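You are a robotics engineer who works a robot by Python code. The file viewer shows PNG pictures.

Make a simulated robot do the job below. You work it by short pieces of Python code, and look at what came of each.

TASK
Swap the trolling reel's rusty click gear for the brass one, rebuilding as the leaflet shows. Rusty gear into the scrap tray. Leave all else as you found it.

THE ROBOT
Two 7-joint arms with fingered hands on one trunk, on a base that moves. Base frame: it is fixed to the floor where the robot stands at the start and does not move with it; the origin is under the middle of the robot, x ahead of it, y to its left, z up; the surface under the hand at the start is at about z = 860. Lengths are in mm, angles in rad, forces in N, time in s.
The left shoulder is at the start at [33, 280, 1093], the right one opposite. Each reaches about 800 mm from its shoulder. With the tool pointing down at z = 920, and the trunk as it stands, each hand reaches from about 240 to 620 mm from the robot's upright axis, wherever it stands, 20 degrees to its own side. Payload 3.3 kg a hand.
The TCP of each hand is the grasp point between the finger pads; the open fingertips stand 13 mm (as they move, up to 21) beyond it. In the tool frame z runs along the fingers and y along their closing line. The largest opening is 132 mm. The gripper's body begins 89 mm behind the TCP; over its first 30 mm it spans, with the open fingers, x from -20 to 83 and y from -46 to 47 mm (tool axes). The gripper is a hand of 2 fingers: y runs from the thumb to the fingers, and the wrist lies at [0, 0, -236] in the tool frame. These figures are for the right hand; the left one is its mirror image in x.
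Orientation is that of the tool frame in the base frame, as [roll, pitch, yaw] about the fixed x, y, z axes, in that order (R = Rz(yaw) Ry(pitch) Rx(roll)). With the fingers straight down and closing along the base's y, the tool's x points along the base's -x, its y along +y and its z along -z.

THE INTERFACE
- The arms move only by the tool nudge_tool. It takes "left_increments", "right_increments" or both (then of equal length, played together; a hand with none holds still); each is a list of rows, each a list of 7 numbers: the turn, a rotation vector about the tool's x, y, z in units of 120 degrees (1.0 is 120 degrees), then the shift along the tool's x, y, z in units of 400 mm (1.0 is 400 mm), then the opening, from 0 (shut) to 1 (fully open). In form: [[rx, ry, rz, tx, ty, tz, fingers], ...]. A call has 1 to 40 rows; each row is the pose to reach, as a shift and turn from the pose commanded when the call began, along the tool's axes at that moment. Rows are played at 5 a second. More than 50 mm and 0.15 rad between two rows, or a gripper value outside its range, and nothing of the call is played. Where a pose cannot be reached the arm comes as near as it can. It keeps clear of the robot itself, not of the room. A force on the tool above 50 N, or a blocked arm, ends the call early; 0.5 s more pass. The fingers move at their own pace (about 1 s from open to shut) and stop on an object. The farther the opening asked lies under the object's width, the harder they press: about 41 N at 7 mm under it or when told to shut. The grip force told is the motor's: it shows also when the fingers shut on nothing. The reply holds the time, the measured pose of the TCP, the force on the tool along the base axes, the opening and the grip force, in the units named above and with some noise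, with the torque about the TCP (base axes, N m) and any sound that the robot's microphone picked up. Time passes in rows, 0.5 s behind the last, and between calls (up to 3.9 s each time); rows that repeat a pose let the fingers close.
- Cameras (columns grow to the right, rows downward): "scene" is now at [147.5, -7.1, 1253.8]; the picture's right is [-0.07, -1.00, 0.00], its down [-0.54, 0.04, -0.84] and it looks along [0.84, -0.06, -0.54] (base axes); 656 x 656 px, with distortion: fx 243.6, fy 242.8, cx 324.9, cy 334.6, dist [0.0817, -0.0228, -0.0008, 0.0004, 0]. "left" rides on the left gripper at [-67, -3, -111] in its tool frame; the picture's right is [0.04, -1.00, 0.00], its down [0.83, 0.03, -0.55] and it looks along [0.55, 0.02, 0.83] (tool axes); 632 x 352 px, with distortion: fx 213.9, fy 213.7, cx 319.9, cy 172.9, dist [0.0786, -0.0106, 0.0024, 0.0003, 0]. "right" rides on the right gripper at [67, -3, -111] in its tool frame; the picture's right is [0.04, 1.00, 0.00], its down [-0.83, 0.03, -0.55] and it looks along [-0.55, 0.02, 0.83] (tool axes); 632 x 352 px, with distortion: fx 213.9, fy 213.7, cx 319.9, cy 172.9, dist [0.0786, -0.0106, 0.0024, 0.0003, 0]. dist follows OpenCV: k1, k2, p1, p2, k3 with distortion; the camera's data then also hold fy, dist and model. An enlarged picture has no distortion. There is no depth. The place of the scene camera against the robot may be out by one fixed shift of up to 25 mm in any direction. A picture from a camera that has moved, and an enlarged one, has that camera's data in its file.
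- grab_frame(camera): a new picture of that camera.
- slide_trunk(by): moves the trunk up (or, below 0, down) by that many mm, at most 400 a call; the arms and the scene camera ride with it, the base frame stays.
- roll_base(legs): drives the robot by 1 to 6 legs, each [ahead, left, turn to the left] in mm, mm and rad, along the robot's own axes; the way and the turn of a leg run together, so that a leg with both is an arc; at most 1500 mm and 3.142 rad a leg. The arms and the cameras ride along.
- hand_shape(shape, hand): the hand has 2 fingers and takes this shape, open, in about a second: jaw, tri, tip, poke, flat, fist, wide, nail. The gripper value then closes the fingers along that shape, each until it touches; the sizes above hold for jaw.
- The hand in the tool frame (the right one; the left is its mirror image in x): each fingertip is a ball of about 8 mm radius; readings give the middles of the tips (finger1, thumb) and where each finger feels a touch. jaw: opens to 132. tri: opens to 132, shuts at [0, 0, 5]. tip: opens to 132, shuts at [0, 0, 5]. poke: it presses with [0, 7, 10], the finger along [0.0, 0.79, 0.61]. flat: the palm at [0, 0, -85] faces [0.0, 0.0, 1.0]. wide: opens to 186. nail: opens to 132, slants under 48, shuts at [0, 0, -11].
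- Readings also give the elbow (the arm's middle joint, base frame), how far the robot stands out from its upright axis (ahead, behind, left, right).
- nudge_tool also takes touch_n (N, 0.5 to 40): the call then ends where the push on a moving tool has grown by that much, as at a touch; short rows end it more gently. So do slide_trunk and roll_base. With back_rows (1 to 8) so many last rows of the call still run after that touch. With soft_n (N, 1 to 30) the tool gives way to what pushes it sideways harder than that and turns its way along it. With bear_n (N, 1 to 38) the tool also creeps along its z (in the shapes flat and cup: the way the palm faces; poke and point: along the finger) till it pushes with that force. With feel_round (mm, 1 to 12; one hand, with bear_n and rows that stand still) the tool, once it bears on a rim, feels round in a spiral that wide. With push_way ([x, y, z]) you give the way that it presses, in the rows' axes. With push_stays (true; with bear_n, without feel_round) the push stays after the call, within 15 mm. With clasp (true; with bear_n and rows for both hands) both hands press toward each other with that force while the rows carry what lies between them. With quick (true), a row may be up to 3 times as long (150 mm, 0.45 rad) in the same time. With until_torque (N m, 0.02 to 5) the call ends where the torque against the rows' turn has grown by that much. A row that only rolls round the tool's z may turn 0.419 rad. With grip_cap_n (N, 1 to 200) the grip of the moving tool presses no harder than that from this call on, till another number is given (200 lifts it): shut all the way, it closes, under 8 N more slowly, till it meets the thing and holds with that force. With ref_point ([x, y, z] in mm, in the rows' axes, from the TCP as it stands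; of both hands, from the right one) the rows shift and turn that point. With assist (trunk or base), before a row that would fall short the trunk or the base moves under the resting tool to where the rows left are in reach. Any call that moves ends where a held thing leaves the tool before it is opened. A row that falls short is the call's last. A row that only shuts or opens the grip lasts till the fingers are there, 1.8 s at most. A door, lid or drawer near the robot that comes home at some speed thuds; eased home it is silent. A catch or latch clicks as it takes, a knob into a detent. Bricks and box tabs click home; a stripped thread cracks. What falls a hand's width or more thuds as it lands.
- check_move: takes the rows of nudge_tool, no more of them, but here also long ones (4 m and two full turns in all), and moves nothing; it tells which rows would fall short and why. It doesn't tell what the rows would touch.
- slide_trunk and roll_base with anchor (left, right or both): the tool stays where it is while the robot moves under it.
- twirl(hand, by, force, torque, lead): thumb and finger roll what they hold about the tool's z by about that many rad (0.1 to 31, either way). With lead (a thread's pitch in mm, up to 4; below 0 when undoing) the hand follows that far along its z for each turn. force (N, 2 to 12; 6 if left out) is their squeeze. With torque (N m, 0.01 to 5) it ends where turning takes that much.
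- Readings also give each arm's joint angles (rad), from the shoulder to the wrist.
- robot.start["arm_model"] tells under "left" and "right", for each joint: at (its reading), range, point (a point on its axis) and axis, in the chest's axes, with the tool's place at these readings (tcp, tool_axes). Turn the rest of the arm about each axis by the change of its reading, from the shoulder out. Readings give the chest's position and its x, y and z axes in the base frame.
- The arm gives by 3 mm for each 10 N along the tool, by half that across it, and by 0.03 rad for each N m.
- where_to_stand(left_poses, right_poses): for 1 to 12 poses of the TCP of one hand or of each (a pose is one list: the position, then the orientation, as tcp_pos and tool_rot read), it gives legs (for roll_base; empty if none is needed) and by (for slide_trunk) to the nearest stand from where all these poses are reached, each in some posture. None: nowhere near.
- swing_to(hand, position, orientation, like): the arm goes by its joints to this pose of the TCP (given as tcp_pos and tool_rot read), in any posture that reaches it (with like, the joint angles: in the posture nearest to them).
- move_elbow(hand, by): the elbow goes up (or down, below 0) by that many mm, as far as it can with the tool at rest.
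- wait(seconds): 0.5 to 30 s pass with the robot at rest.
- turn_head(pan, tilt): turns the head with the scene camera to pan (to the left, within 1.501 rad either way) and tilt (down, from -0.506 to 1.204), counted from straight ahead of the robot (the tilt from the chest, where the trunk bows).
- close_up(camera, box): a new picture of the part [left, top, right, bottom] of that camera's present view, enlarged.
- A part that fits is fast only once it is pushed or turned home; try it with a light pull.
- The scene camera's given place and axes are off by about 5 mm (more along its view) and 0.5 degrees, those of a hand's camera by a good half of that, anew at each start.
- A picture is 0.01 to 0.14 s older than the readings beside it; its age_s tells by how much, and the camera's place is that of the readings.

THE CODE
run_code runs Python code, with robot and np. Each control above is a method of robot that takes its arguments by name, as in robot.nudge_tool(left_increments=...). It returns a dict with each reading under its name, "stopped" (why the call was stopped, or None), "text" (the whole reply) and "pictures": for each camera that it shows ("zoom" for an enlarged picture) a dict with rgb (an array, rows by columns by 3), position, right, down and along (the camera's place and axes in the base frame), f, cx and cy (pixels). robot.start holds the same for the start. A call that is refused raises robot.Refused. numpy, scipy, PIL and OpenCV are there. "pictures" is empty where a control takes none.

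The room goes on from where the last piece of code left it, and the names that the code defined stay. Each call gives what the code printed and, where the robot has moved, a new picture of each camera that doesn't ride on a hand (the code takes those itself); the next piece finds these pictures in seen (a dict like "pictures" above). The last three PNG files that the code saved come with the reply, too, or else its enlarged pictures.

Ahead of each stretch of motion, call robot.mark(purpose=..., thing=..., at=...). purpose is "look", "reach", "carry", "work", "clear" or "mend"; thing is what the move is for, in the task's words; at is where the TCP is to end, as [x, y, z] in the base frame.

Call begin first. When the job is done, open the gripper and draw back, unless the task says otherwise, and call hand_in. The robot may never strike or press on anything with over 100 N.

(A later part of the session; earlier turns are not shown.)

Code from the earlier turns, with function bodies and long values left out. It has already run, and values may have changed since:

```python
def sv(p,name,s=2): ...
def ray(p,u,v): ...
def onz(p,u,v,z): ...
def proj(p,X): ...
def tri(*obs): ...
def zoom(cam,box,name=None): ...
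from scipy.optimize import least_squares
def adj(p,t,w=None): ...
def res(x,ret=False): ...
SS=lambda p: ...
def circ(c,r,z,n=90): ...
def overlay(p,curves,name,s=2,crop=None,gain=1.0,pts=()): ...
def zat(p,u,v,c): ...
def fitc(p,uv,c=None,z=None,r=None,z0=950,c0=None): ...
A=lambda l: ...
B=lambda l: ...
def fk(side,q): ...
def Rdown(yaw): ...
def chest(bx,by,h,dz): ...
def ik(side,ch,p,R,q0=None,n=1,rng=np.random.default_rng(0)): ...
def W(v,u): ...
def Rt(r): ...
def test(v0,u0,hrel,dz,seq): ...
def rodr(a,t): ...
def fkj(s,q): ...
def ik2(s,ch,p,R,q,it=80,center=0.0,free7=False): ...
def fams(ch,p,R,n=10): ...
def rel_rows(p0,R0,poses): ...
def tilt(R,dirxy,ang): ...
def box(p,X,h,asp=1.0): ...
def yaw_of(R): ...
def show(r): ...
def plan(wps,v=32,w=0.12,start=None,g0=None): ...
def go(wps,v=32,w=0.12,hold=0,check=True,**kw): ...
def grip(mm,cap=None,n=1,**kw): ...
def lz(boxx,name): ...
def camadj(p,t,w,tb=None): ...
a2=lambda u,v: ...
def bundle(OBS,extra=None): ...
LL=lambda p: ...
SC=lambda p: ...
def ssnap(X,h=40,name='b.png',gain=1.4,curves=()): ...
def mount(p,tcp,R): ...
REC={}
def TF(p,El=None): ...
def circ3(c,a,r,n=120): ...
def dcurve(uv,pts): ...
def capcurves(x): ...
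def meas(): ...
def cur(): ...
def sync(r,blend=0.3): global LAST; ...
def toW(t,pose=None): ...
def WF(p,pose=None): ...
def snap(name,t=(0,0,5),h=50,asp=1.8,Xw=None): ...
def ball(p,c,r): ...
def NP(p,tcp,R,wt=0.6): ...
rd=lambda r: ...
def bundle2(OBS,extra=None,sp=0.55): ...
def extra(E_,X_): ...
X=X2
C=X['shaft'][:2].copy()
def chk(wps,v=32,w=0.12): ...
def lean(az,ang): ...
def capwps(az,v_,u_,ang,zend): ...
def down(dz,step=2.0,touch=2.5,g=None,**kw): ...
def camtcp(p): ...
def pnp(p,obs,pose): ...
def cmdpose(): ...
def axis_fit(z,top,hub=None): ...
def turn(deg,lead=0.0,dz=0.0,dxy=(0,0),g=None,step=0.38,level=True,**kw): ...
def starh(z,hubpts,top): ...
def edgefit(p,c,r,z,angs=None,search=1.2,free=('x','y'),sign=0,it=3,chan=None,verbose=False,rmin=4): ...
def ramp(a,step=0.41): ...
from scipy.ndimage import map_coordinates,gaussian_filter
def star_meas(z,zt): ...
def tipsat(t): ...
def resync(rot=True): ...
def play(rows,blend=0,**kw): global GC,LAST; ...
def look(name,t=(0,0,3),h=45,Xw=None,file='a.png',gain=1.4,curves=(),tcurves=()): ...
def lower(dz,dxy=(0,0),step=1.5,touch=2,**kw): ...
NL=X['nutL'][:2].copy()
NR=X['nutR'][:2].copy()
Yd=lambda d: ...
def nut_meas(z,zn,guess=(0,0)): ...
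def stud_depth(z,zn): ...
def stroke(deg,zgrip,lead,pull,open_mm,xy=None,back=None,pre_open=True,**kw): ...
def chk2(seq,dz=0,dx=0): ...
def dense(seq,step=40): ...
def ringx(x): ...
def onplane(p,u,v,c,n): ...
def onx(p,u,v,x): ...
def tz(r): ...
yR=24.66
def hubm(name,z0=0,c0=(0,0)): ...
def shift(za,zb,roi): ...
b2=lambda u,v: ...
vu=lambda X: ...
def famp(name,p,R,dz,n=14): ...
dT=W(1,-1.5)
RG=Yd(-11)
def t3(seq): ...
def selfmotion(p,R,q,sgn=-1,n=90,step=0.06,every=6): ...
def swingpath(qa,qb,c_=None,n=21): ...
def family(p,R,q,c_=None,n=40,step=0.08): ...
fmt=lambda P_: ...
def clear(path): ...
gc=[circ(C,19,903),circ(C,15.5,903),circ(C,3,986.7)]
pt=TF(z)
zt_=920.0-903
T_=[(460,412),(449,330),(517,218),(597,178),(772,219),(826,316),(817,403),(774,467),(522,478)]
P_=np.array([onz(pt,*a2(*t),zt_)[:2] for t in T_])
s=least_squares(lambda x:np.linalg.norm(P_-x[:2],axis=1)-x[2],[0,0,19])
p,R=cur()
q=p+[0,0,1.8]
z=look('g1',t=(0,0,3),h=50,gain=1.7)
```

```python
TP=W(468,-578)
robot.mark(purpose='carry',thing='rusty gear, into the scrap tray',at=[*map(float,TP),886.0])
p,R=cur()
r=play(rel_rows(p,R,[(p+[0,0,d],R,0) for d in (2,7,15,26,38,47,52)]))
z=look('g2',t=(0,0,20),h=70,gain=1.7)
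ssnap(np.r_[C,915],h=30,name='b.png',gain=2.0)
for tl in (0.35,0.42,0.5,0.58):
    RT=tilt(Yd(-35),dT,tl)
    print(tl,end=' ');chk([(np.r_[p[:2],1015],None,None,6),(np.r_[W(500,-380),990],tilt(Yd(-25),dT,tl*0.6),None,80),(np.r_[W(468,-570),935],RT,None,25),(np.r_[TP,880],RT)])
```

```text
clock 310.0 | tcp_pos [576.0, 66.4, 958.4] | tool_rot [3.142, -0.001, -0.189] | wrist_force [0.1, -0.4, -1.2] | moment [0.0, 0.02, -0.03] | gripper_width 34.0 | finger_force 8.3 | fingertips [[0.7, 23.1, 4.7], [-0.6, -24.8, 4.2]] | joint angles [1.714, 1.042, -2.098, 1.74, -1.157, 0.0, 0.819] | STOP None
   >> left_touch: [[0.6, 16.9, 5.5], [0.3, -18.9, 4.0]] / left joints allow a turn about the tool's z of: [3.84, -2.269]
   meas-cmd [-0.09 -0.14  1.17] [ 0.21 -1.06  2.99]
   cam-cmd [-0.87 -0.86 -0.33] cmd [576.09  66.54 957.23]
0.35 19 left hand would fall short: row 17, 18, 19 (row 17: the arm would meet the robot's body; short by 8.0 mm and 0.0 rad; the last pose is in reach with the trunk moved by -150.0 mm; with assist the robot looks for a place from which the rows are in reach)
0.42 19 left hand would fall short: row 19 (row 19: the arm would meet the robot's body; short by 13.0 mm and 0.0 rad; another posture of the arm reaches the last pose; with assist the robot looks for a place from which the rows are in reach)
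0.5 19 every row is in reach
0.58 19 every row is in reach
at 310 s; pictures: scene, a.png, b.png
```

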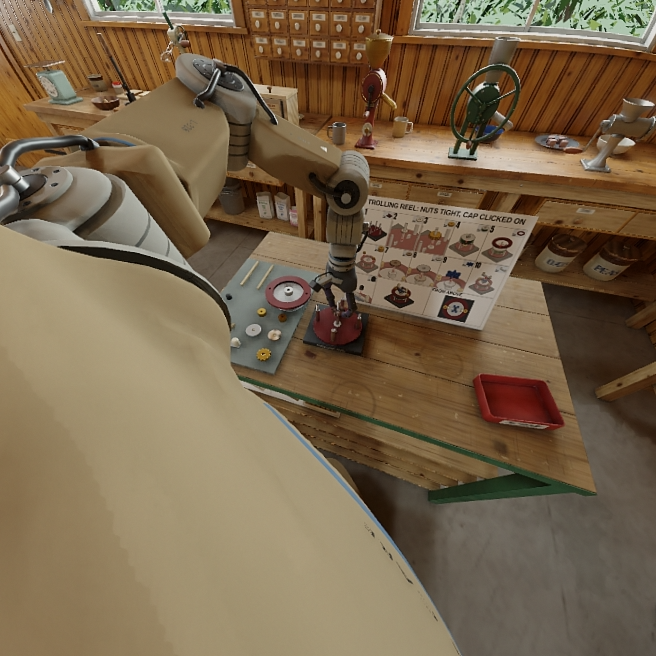

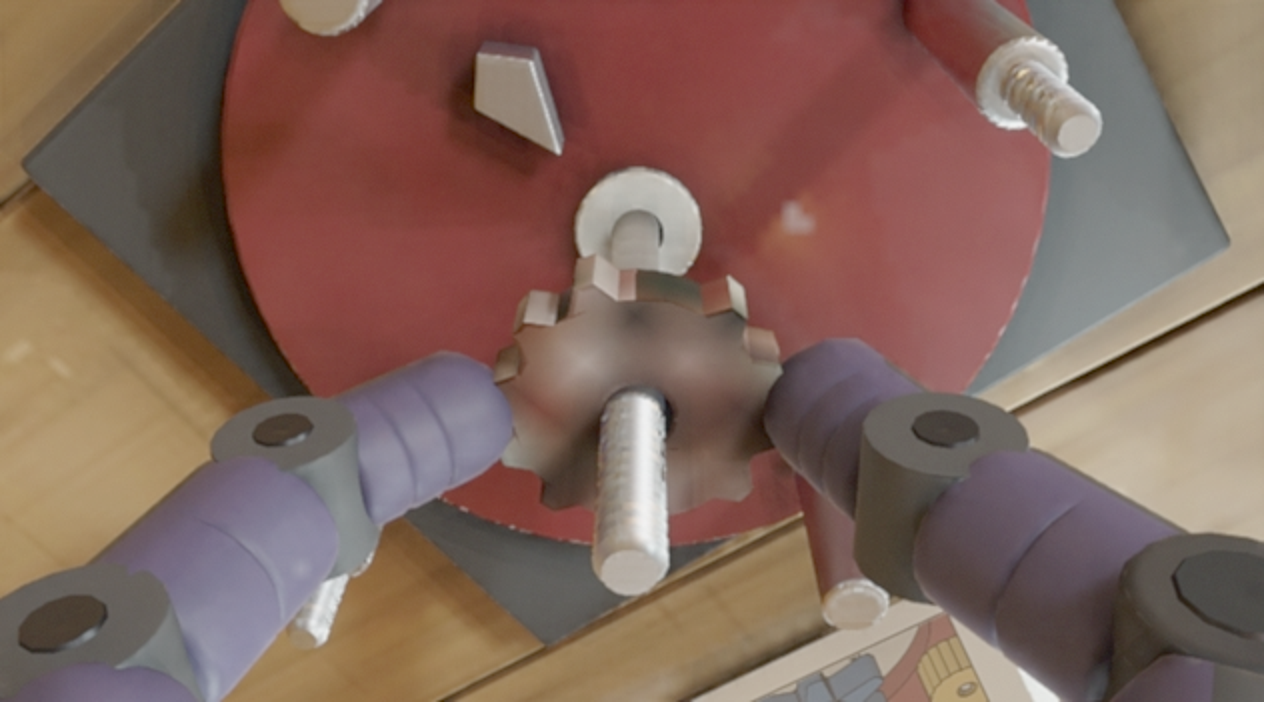

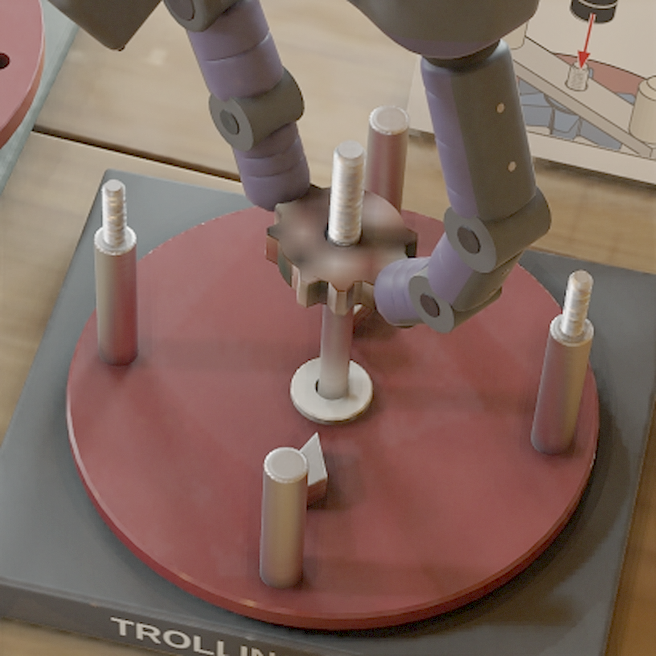

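```python
RT=tilt(Yd(-35),dT,0.55);p,R=cur()
r=go([(np.r_[p[:2],1016],None,None,6),(np.r_[W(500,-380),990],tilt(Yd(-25),dT,0.33),None,80),(np.r_[W(468,-572),935],RT,None,25),(np.r_[TP,897],RT)],v=[22,40,36,20])
z=look('g3',t=(0,0,10),h=110,gain=1.7)
ssnap(np.r_[TP,890],h=65,name='b.png',gain=1.8)
```

```text
clock 314.7 | tcp_pos [645.6, -372.9, 895.5] | tool_rot [3.136, -0.545, -0.608] | wrist_force [0.7, 0.6, -1.0] | moment [-0.01, -0.01, -0.03] | gripper_width 33.7 | finger_force 8.0 | fingertips [[0.7, 23.1, 4.7], [-0.6, -24.8, 4.2]] | joint angles [1.332, -0.124, -2.063, 0.824, -0.663, -0.257, 0.73] | STOP None
   >> left_touch: [[-0.3, 16.7, 6.2], [0.2, -18.2, 3.4]] / left joints allow a turn about the tool's z of: [4.189, -4.189]
   meas-cmd [ 1.55 -1.01 -1.5 ] [1.26 5.21 0.74]
   cam-cmd [ 1.66 -1.76 -1.45] cmd [ 644.05 -371.89  897.  ]
at 315 s; pictures: scene, a.png, b.png
```

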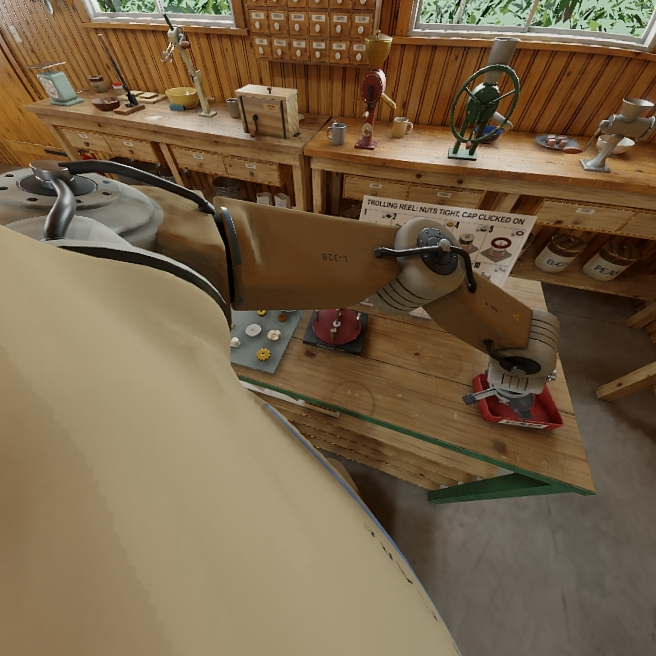

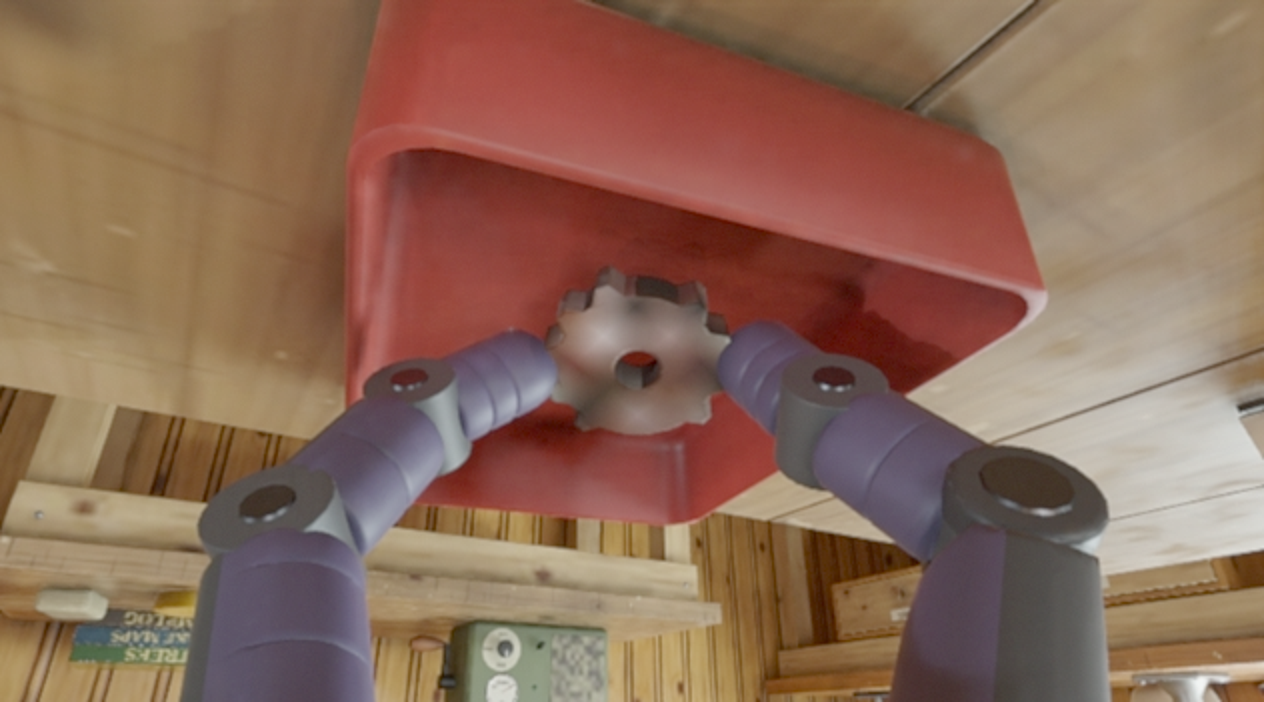

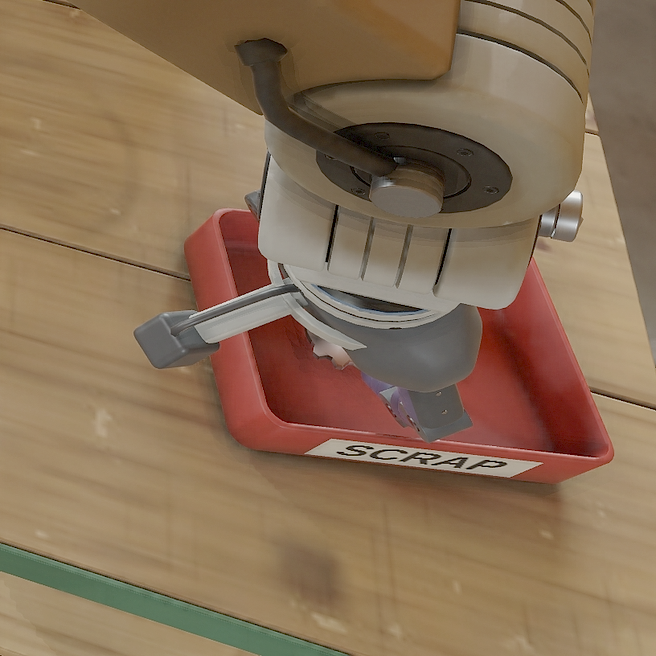

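```python
p,R=cur();TP2=W(477,-584)
poses=[(np.r_[p[:2]+(TP2-p[:2])*min(1,(i+1)/3),897-3*(i+1)],R,0) for i in range(6)]
rows=rel_rows(p,R,poses);t=robot.check_move(left_increments=rows)['text'].split('\n')[0];print(t)
if 'every row' in t:
    r=play(rows,touch_n=2)
    z=look('g4',t=(0,0,10),h=110,gain=1.7)
```

```text
every row is in reach
  clock 317.0 | tcp_pos [654.8, -374.2, 878.6] | tool_rot [3.136, -0.545, -0.608] | wrist_force [-1.7, -0.7, 1.1] | moment [-0.01, 0.04, -0.04] | gripper_width 33.7 | finger_force 8.0 | fingertips [[0.7, 23.1, 4.7], [-0.6, -24.8, 4.2]] | joint angles [1.265, -0.183, -2.089, 0.632, -0.614, -0.173, 0.658] | STOP stopped in row 6 (left hand): the force on the tool changed by as much as was asked; the commanded pose now lies on the row's line, as far along as the tool got
   >> left_touch: [[-0.3, 17.2, 4.9], [-0.2, -19.8, 3.9]] / left joints allow a turn about the tool's z of: [4.014, -4.014] / stopped in row 6 (left hand): the force on the tool changed by as much as was asked; the commanded pose now lies on the row's line, as far along as the tool got
   resync [ 654.91 -374.16  879.1 ] moved [0.31 0.11 0.1 ] 
   meas-cmd [-0.11 -0.04 -0.5 ] [1.26 5.21 0.74]
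   cam-cmd [-0.77 -0.37 -1.13] cmd [ 654.91 -374.16  879.1 ]
at 317 s; pictures: scene, a.png
```

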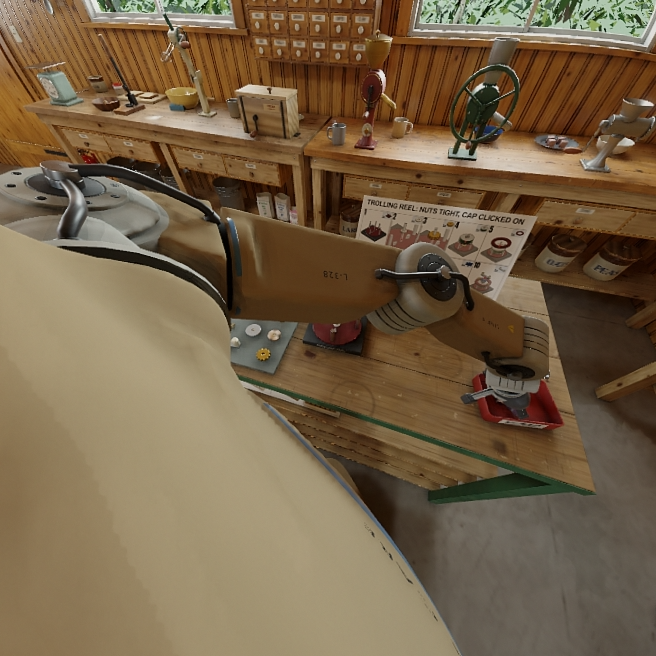

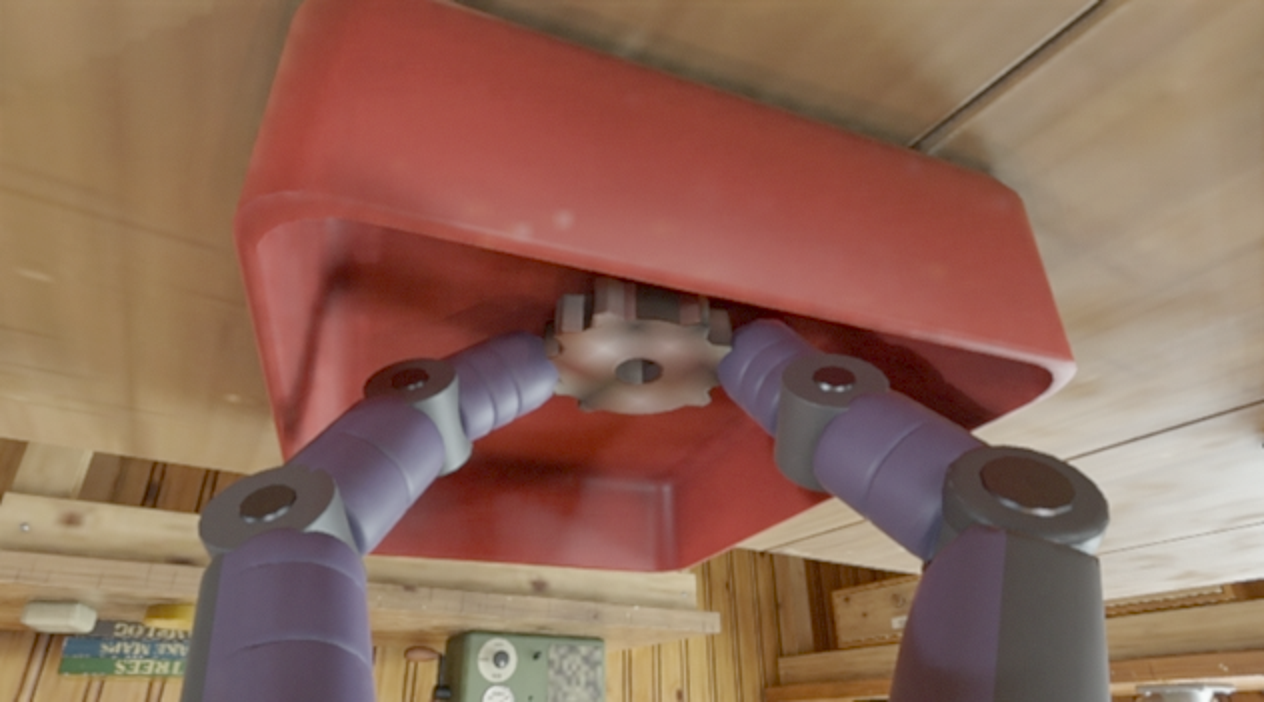

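```python
robot.mark(purpose='clear',thing='rusty gear in the scrap tray',at=[*map(float,W(470,-575)),930.0])
r=grip(43)
GBc=np.array(X['gear'][:2]);print(X['gear'])
zb=ssnap(np.r_[GBc,886],h=14,name='b.png',gain=1.3,curves=[circ(GBc,18.75,885.9),circ(GBc,4.5,885.9)])
def teeth(p,c,z,r0=17.3,chan=(1,0.5,-1.5)):
    img=p['rgb'].astype(float)@np.array(chan);a=np.radians(np.arange(0,360,1.0))
    uv=proj(p,np.stack([c[0]+r0*np.cos(a),c[1]+r0*np.sin(a),z+0*a],1));v=map_coordinates(img,uv[:,::-1].T,order=1)
    return a,v
a,v=teeth(SC(zb),GBc,885.9)
for lo,hi in((0,360),(-30,120)):
    m=((np.degrees(a)-lo)%360)<(hi-lo);print(np.degrees(np.angle(((v[m]-v[m].mean())*np.exp(12j*a[m])).sum()))/12%30)
```

```text
clock 318.1 | tcp_pos [654.5, -374.7, 878.6] | tool_rot [3.136, -0.545, -0.61] | wrist_force [0.3, 0.1, -0.3] | moment [-0.01, -0.02, 0.02] | gripper_width 42.8 | finger_force 0.1 | fingertips [[0.0, 28.6, 5.1], [-0.3, -29.6, 4.4]] | joint angles [1.264, -0.185, -2.089, 0.63, -0.614, -0.173, 0.658] | STOP None
   >> left_mean force: [0.12, -0.2, 0.1] / left joints allow a turn about the tool's z of: [4.014, -4.014]
   meas-cmd [-0.41 -0.54 -0.5 ] [ 1.27  5.2  -1.26]
[369.42 162.1  885.86]
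25.681435104051133
25.829935629031535
at 318 s; pictures: scene, b.png
```

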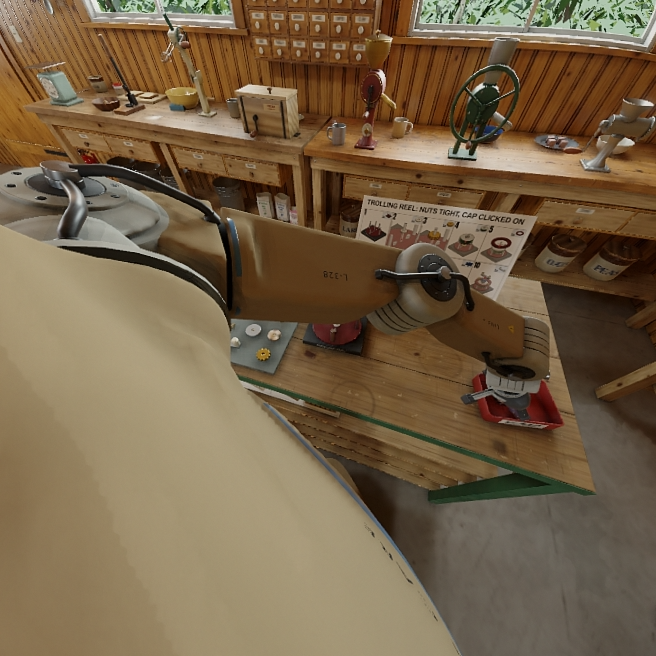

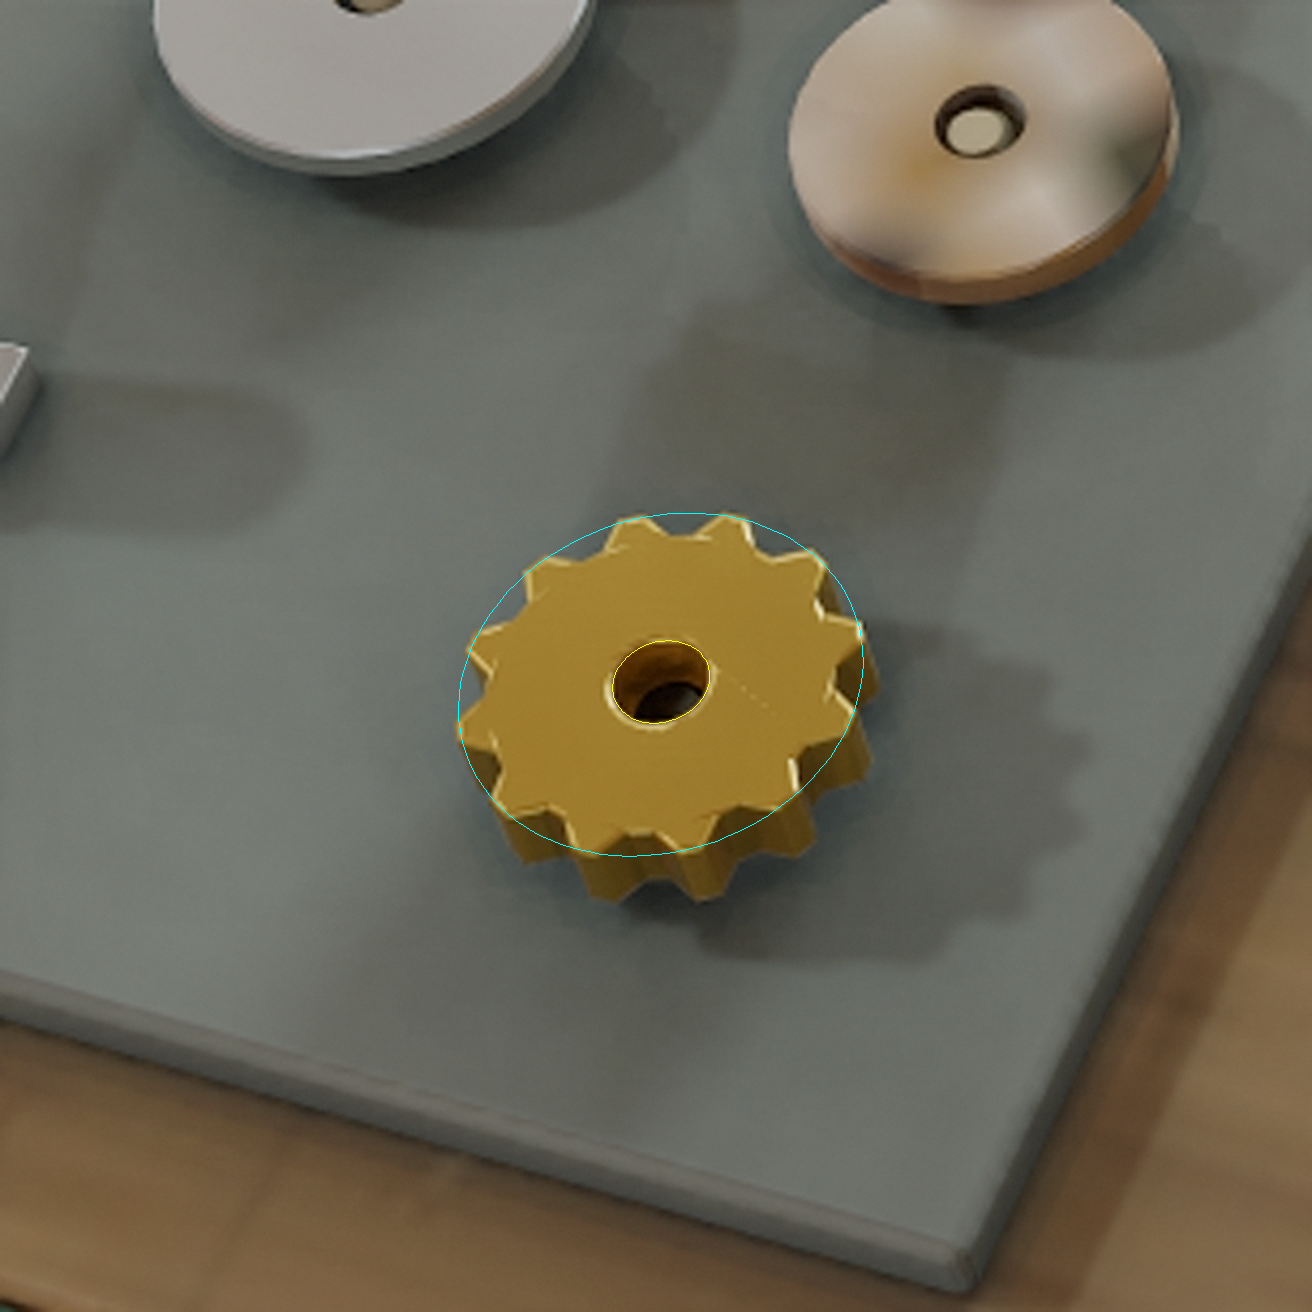

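```python
RB=Yd(-19.3);p,R=cur()
wps=[(np.r_[W(470,-572),925],RT,43,25),(np.r_[W(445,-380),965],tilt(Yd(-27),dT,0.25),50,90),(np.r_[W(415,-110),950],RB,50,70),(np.r_[GBc,925],RB,50,18),(np.r_[GBc,903],RB,50)]
chk(wps,v=[25,42,42,36,16])
for via in ([(np.r_[GBc,915],RB),(np.r_[W(440,-20),1000],RB)],[(np.r_[GBc,905],RB),(np.r_[W(430,-50),940],RB),(np.r_[W(470,-110),1005],RB)]):
    print(t3([(w[0],w[1]) for w in wps]+[(np.r_[GBc,888],RB)]+via+[(np.r_[C,1008],Yd(-9)),(np.r_[C,904],Yd(-9))]))
```

```text
20 every row is in reach
(23, 'every row is in reach')
(23, 'every row is in reach')
at 318 s; pictures: scene
```

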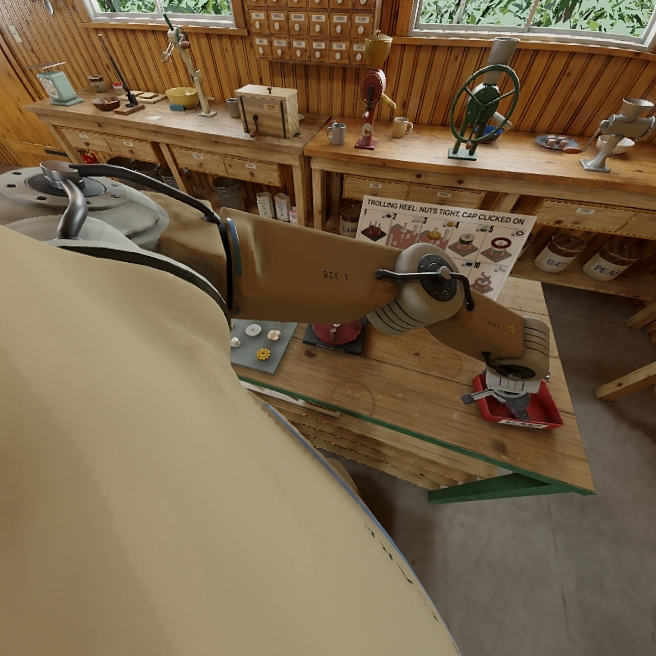

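```python
robot.mark(purpose='reach',thing='brass click gear',at=[*map(float,GBc),888.0])
p0_,R0_,ps_=plan(wps,[25,42,42,36,16]);print(clear([(a,b) for a,b,_ in ps_]))
r=go(wps,v=[25,42,42,36,16])
z=look('b0',Xw=np.r_[GBc,886],h=45,curves=[circ(GBc,18.75,885.9),circ(GBc,4.5,885.9)],gain=1.3)
pt=TF(z);zt_=z['act'][2]-885.9
s=edgefit(pt,(0,0),4.5,zt_,search=2,free=('x','y'));print(zt_,s)
a,v=teeth(pt,s[0][:2],zt_)
m=(np.abs(np.degrees(a)-180)>100);print('teeth phase (tool)',np.degrees(np.angle(((v[m]-v[m].mean())*np.exp(12j*a[m])).sum()))/12%30)
ssnap(np.r_[TP,880],h=55,name='b.png',gain=1.8)
```

```text
(41, array([ 501.4, -148.5]), array([ 423.4, -185.6]), 954)
  clock 323.2 | tcp_pos [366.7, 160.0, 902.0] | tool_rot [-3.141, 0.001, -0.334] | wrist_force [0.4, 0.1, -0.4] | moment [0.03, -0.02, 0.0] | gripper_width 49.0 | finger_force 0.0 | fingertips [[0.2, 33.1, 4.7], [-0.1, -33.1, 5.3]] | joint angles [1.415, 1.693, -2.194, 2.297, -0.92, -0.471, 0.429] | STOP None
   >> left joints allow a turn about the tool's z of: [3.316, -2.443]
   meas-cmd [-2.72 -2.1  -1.  ] [0.89 0.75 2.85]
   cam-cmd [-0.93 -1.24 -1.42] cmd [369.42 162.1  903.  ]
15.889478739114338 (array([ 2.33, -0.69,  4.5 , 15.89]), 0.04, 90)
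teeth phase (tool) 15.237600012155434
at 323 s; pictures: scene, a.png, b.png
```

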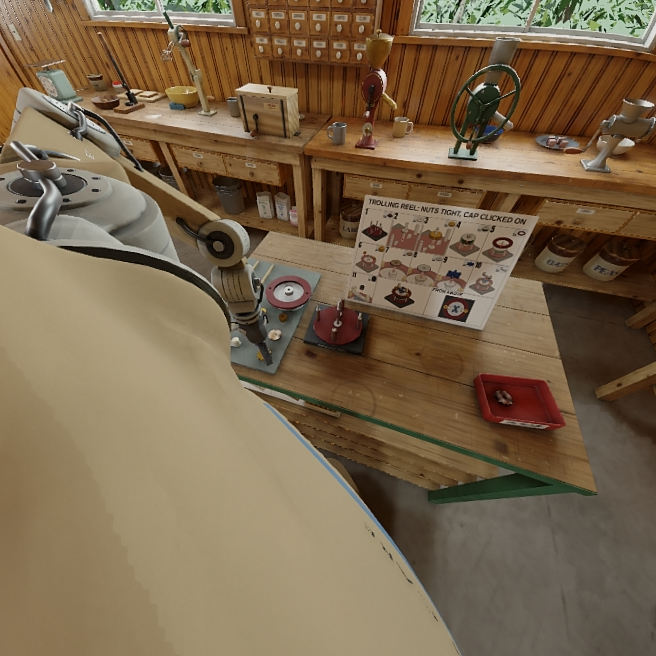

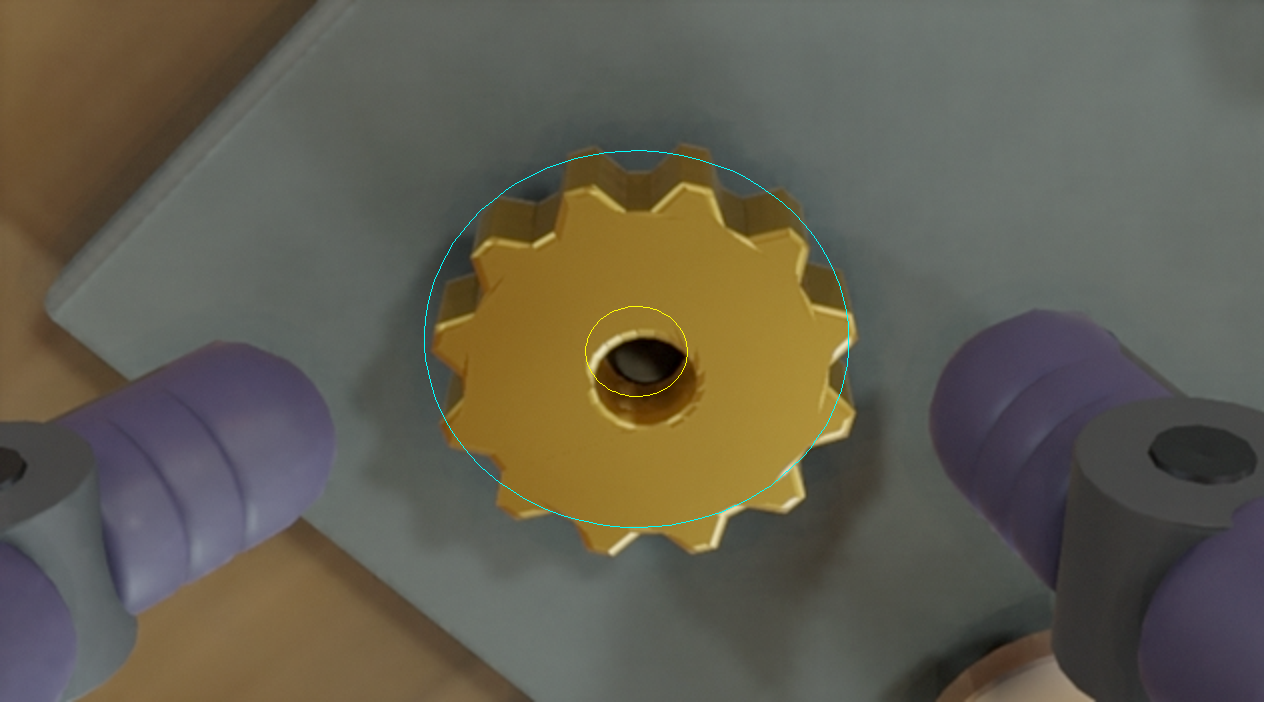

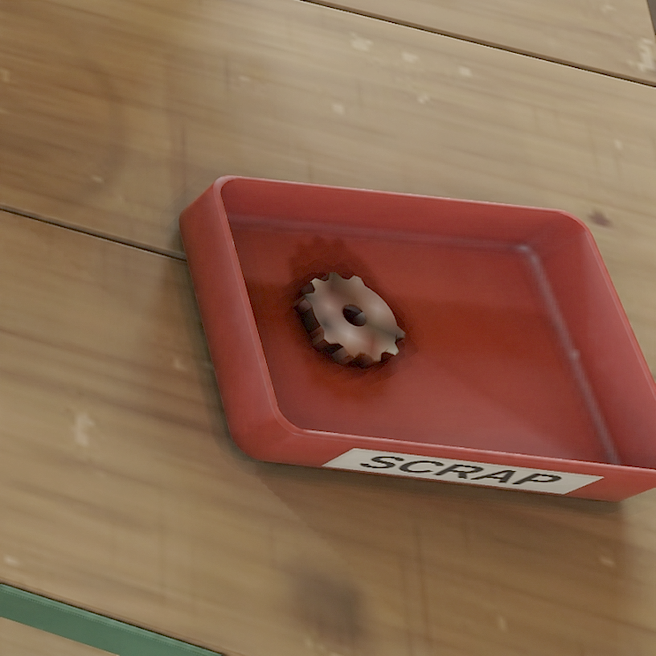

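```python
T_=[(583,185),(697,183),(797,232),(854,318),(852,423),(797,507),(707,550),(601,553),(507,511),(441,428),(436,338),(480,247)]
print(fitc(pt,[a2(*t) for t in T_],r=18.7,z0=15))
print(edgefit(pt,(2.3,-0.7),4.5,15.9,search=1,free=('x','y','z')))
p,R=cur();dxy=np.array([2.3,-0.7])
poses=[(p+R@np.r_[dxy*min(1,(i+1)/2),d],R,g/132) for i,(d,g) in enumerate([(3,48),(7,46),(11,44),(13.3,44),(14,44)])]
r=play(rel_rows(p,R,poses))
z=look('b1',t=(0,0,3),h=45,tcurves=[circ((0,0),18.75,2),circ((0,0),4.5,2)],gain=1.3)
print(edgefit(TF(z),(0,0),4.5,2,search=1.5,free=('x','y')),edgefit(TF(z),(0,0),4.5,2,search=1.5,free=('x','y','z')))
```

```text
(array([ 0.76, -0.92]), 13.0, 18.7, 0.12)
(array([ 2.74, -0.66,  4.5 , 16.61]), 0.036, 90)
  clock 324.6 | tcp_pos [371.5, 162.1, 888.1] | tool_rot [-3.141, 0.003, -0.334] | wrist_force [-0.7, -0.3, 0.0] | moment [-0.01, -0.01, 0.03] | gripper_width 45.0 | finger_force 0.0 | fingertips [[0.4, 29.7, 5.3], [0.3, -31.9, 4.5]] | joint angles [1.377, 1.637, -2.239, 2.236, -0.819, -0.478, 0.396] | STOP None
   >> left joints allow a turn about the tool's z of: [3.316, -2.618]
   meas-cmd [-0.33  0.1  -0.9 ] [1.55 2.64 2.85]
   cam-cmd [-1.05  0.25 -0.23] cmd [371.83 162.   889.  ]
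(array([-0.83,  0.86,  4.5 ,  2.  ]), 0.054, 90) (array([-0.12,  0.92,  4.5 ,  3.18]), 0.04, 90)
at 325 s; pictures: scene, a.png
```

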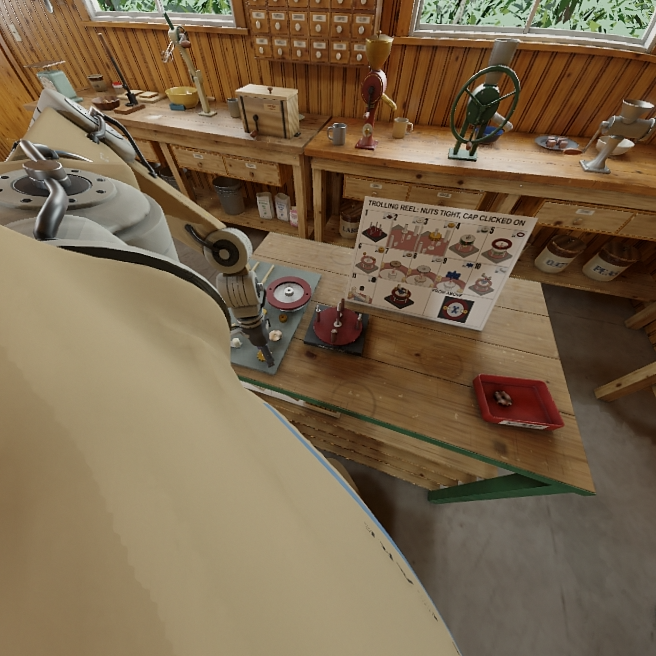

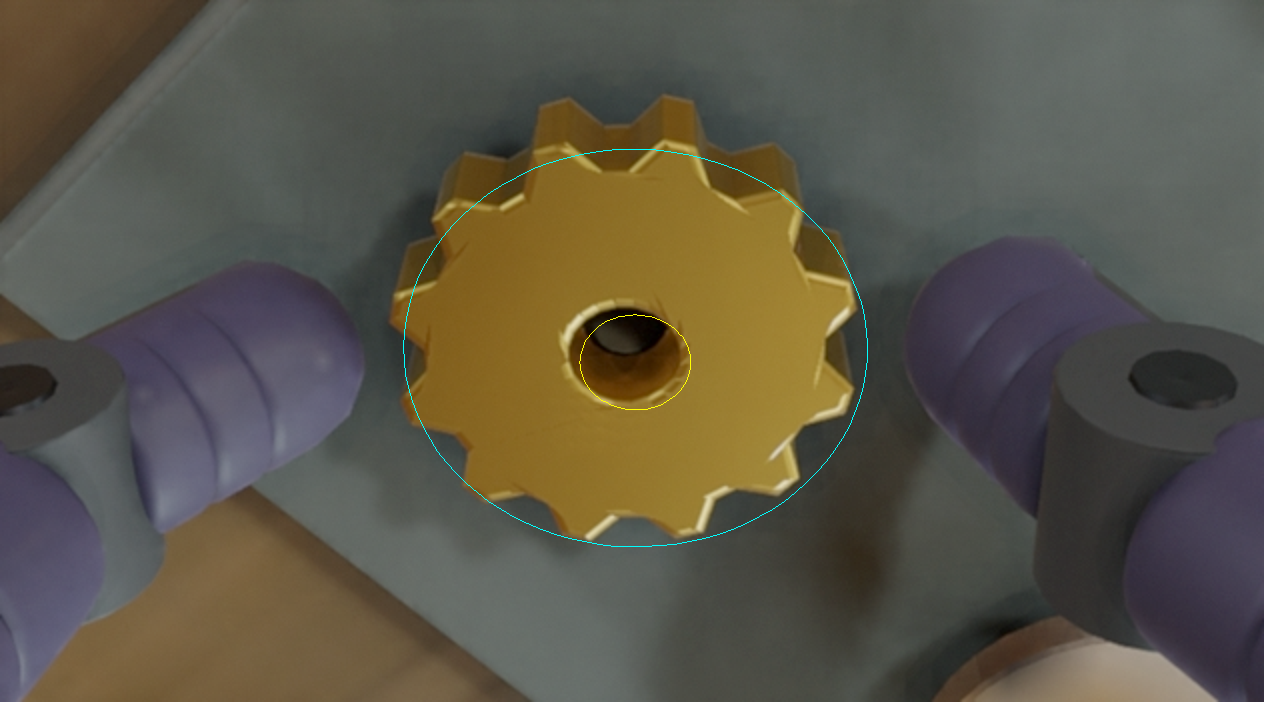

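```python
row=lambda g:[0,0,0,-0.4/400,0.6/400,0.4/400,g]
r=play([row(0),row(0),row(0)],grip_cap_n=8)
z=look('b2',t=(0,0,3),h=45,tcurves=[circ((0,0),18.75,2),circ((0,0),4.5,2)],gain=1.3)
print(edgefit(TF(z),(0,0),4.5,2,search=1.5,free=('x','y')),edgefit(TF(z),(0,0),4.5,2,search=1.5,free=('x','y','z')))
p,R=cur();RG2=Yd(-9)
for via in ([(np.r_[p[:2],912],None,None,8),(np.r_[W(470,-70),1003],Yd(-14),None,50)],[(np.r_[p[:2],908],None,None,8),(np.r_[W(430,-50),945],None,None,40),(np.r_[W(490,-115),1008],RG2,None,30)]):
    chk(via+[(np.r_[C,1010],RG2,None,5),(np.r_[C,904],RG2)],v=26)
```

```text
clock 325.9 | tcp_pos [371.6, 161.2, 888.3] | tool_rot [-3.141, 0.001, -0.334] | wrist_force [0.6, 0.0, 0.2] | moment [-0.01, -0.03, -0.01] | gripper_width 31.4 | finger_force 8.2 | fingertips [[0.1, 23.4, 5.1], [-0.2, -24.7, 5.3]] | joint angles [1.377, 1.634, -2.239, 2.236, -0.815, -0.48, 0.398] | STOP None
   >> left_mean force: [-0.21, -0.15, -0.2] / left_touch: [[0.6, 17.9, 5.5], [0.1, -18.7, 5.1]] / left joints allow a turn about the tool's z of: [3.316, -2.618]
   meas-cmd [ 0.35 -0.36 -0.3 ] [0.89 0.75 2.85]
   cam-cmd [ 0.16 -0.83 -0.54] cmd [371.25 161.56 888.6 ]
(array([-1.03, -0.1 ,  4.5 ,  2.  ]), 0.036, 90) (array([-0.95, -0.09,  4.5 ,  2.14]), 0.034, 90)
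17 every row is in reach
17 every row is in reach
at 326 s; pictures: scene, a.png
```

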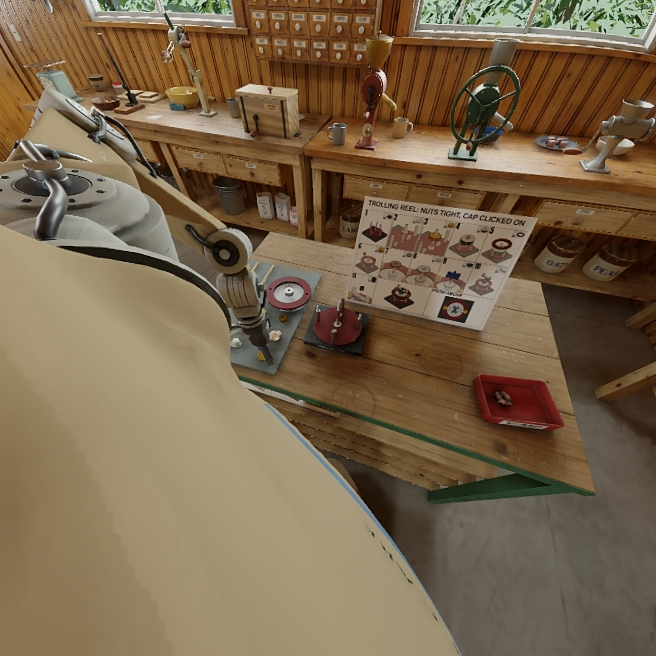

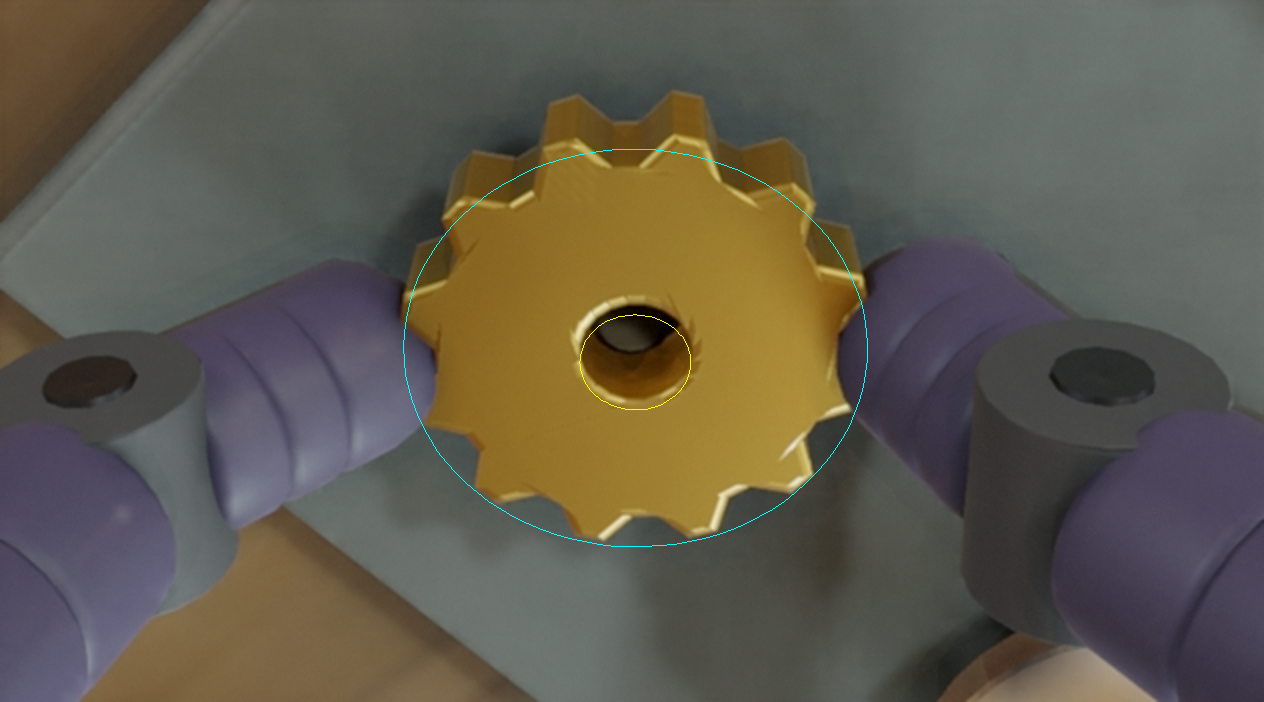

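```python
robot.mark(purpose='carry',thing='brass gear, onto the shaft',at=[*map(float,C),905.5])
p,R=cur()
tgt=C-(RG2@np.array([-0.9,-0.1,0]))[:2]
r=go([(np.r_[p[:2],912],None,None,8),(np.r_[W(470,-70),1003],Yd(-14),None,50),(np.r_[tgt,1012],RG2,None,6),(np.r_[tgt,1005],RG2)],v=[12,30,28,6])
d_=np.array([np.cos(np.radians(yR)),np.sin(np.radians(yR))])
reelc=[circ(C,3,986.7),circ(NL,2.3,957.1),circ(NR,2.3,957.1),circ(C-60*d_,5,936.5),circ(C+60*d_,5,936.5),circ(C,10,892.5),circ(C,72,891)]
z=look('b3',t=(0,0,25),h=75,curves=reelc,gain=1.4)
ssnap(np.r_[C,992],h=18,name='b.png',gain=1.6)
```

```text
clock 329.8 | tcp_pos [576.7, 65.8, 1006.4] | tool_rot [-3.137, -0.002, -0.158] | wrist_force [0.6, 0.5, -0.7] | moment [0.02, 0.03, 0.03] | gripper_width 31.5 | finger_force 8.1 | fingertips [[0.1, 23.4, 5.1], [0.2, -23.7, 5.2]] | joint angles [1.868, 1.058, -2.101, 1.81, -1.272, 0.068, 0.895] | STOP None
   >> left_touch: [[-0.5, 18.0, 4.6], [0.2, -18.0, 5.4]] / left joints allow a turn about the tool's z of: [3.84, -2.094]
   meas-cmd [-0.01 -0.09  1.4 ] [ 4.22 -2.7  -0.92]
   cam-cmd [-0.39 -1.52  0.37] cmd [ 576.71   65.89 1005.  ]
at 330 s; pictures: scene, a.png, b.png
```

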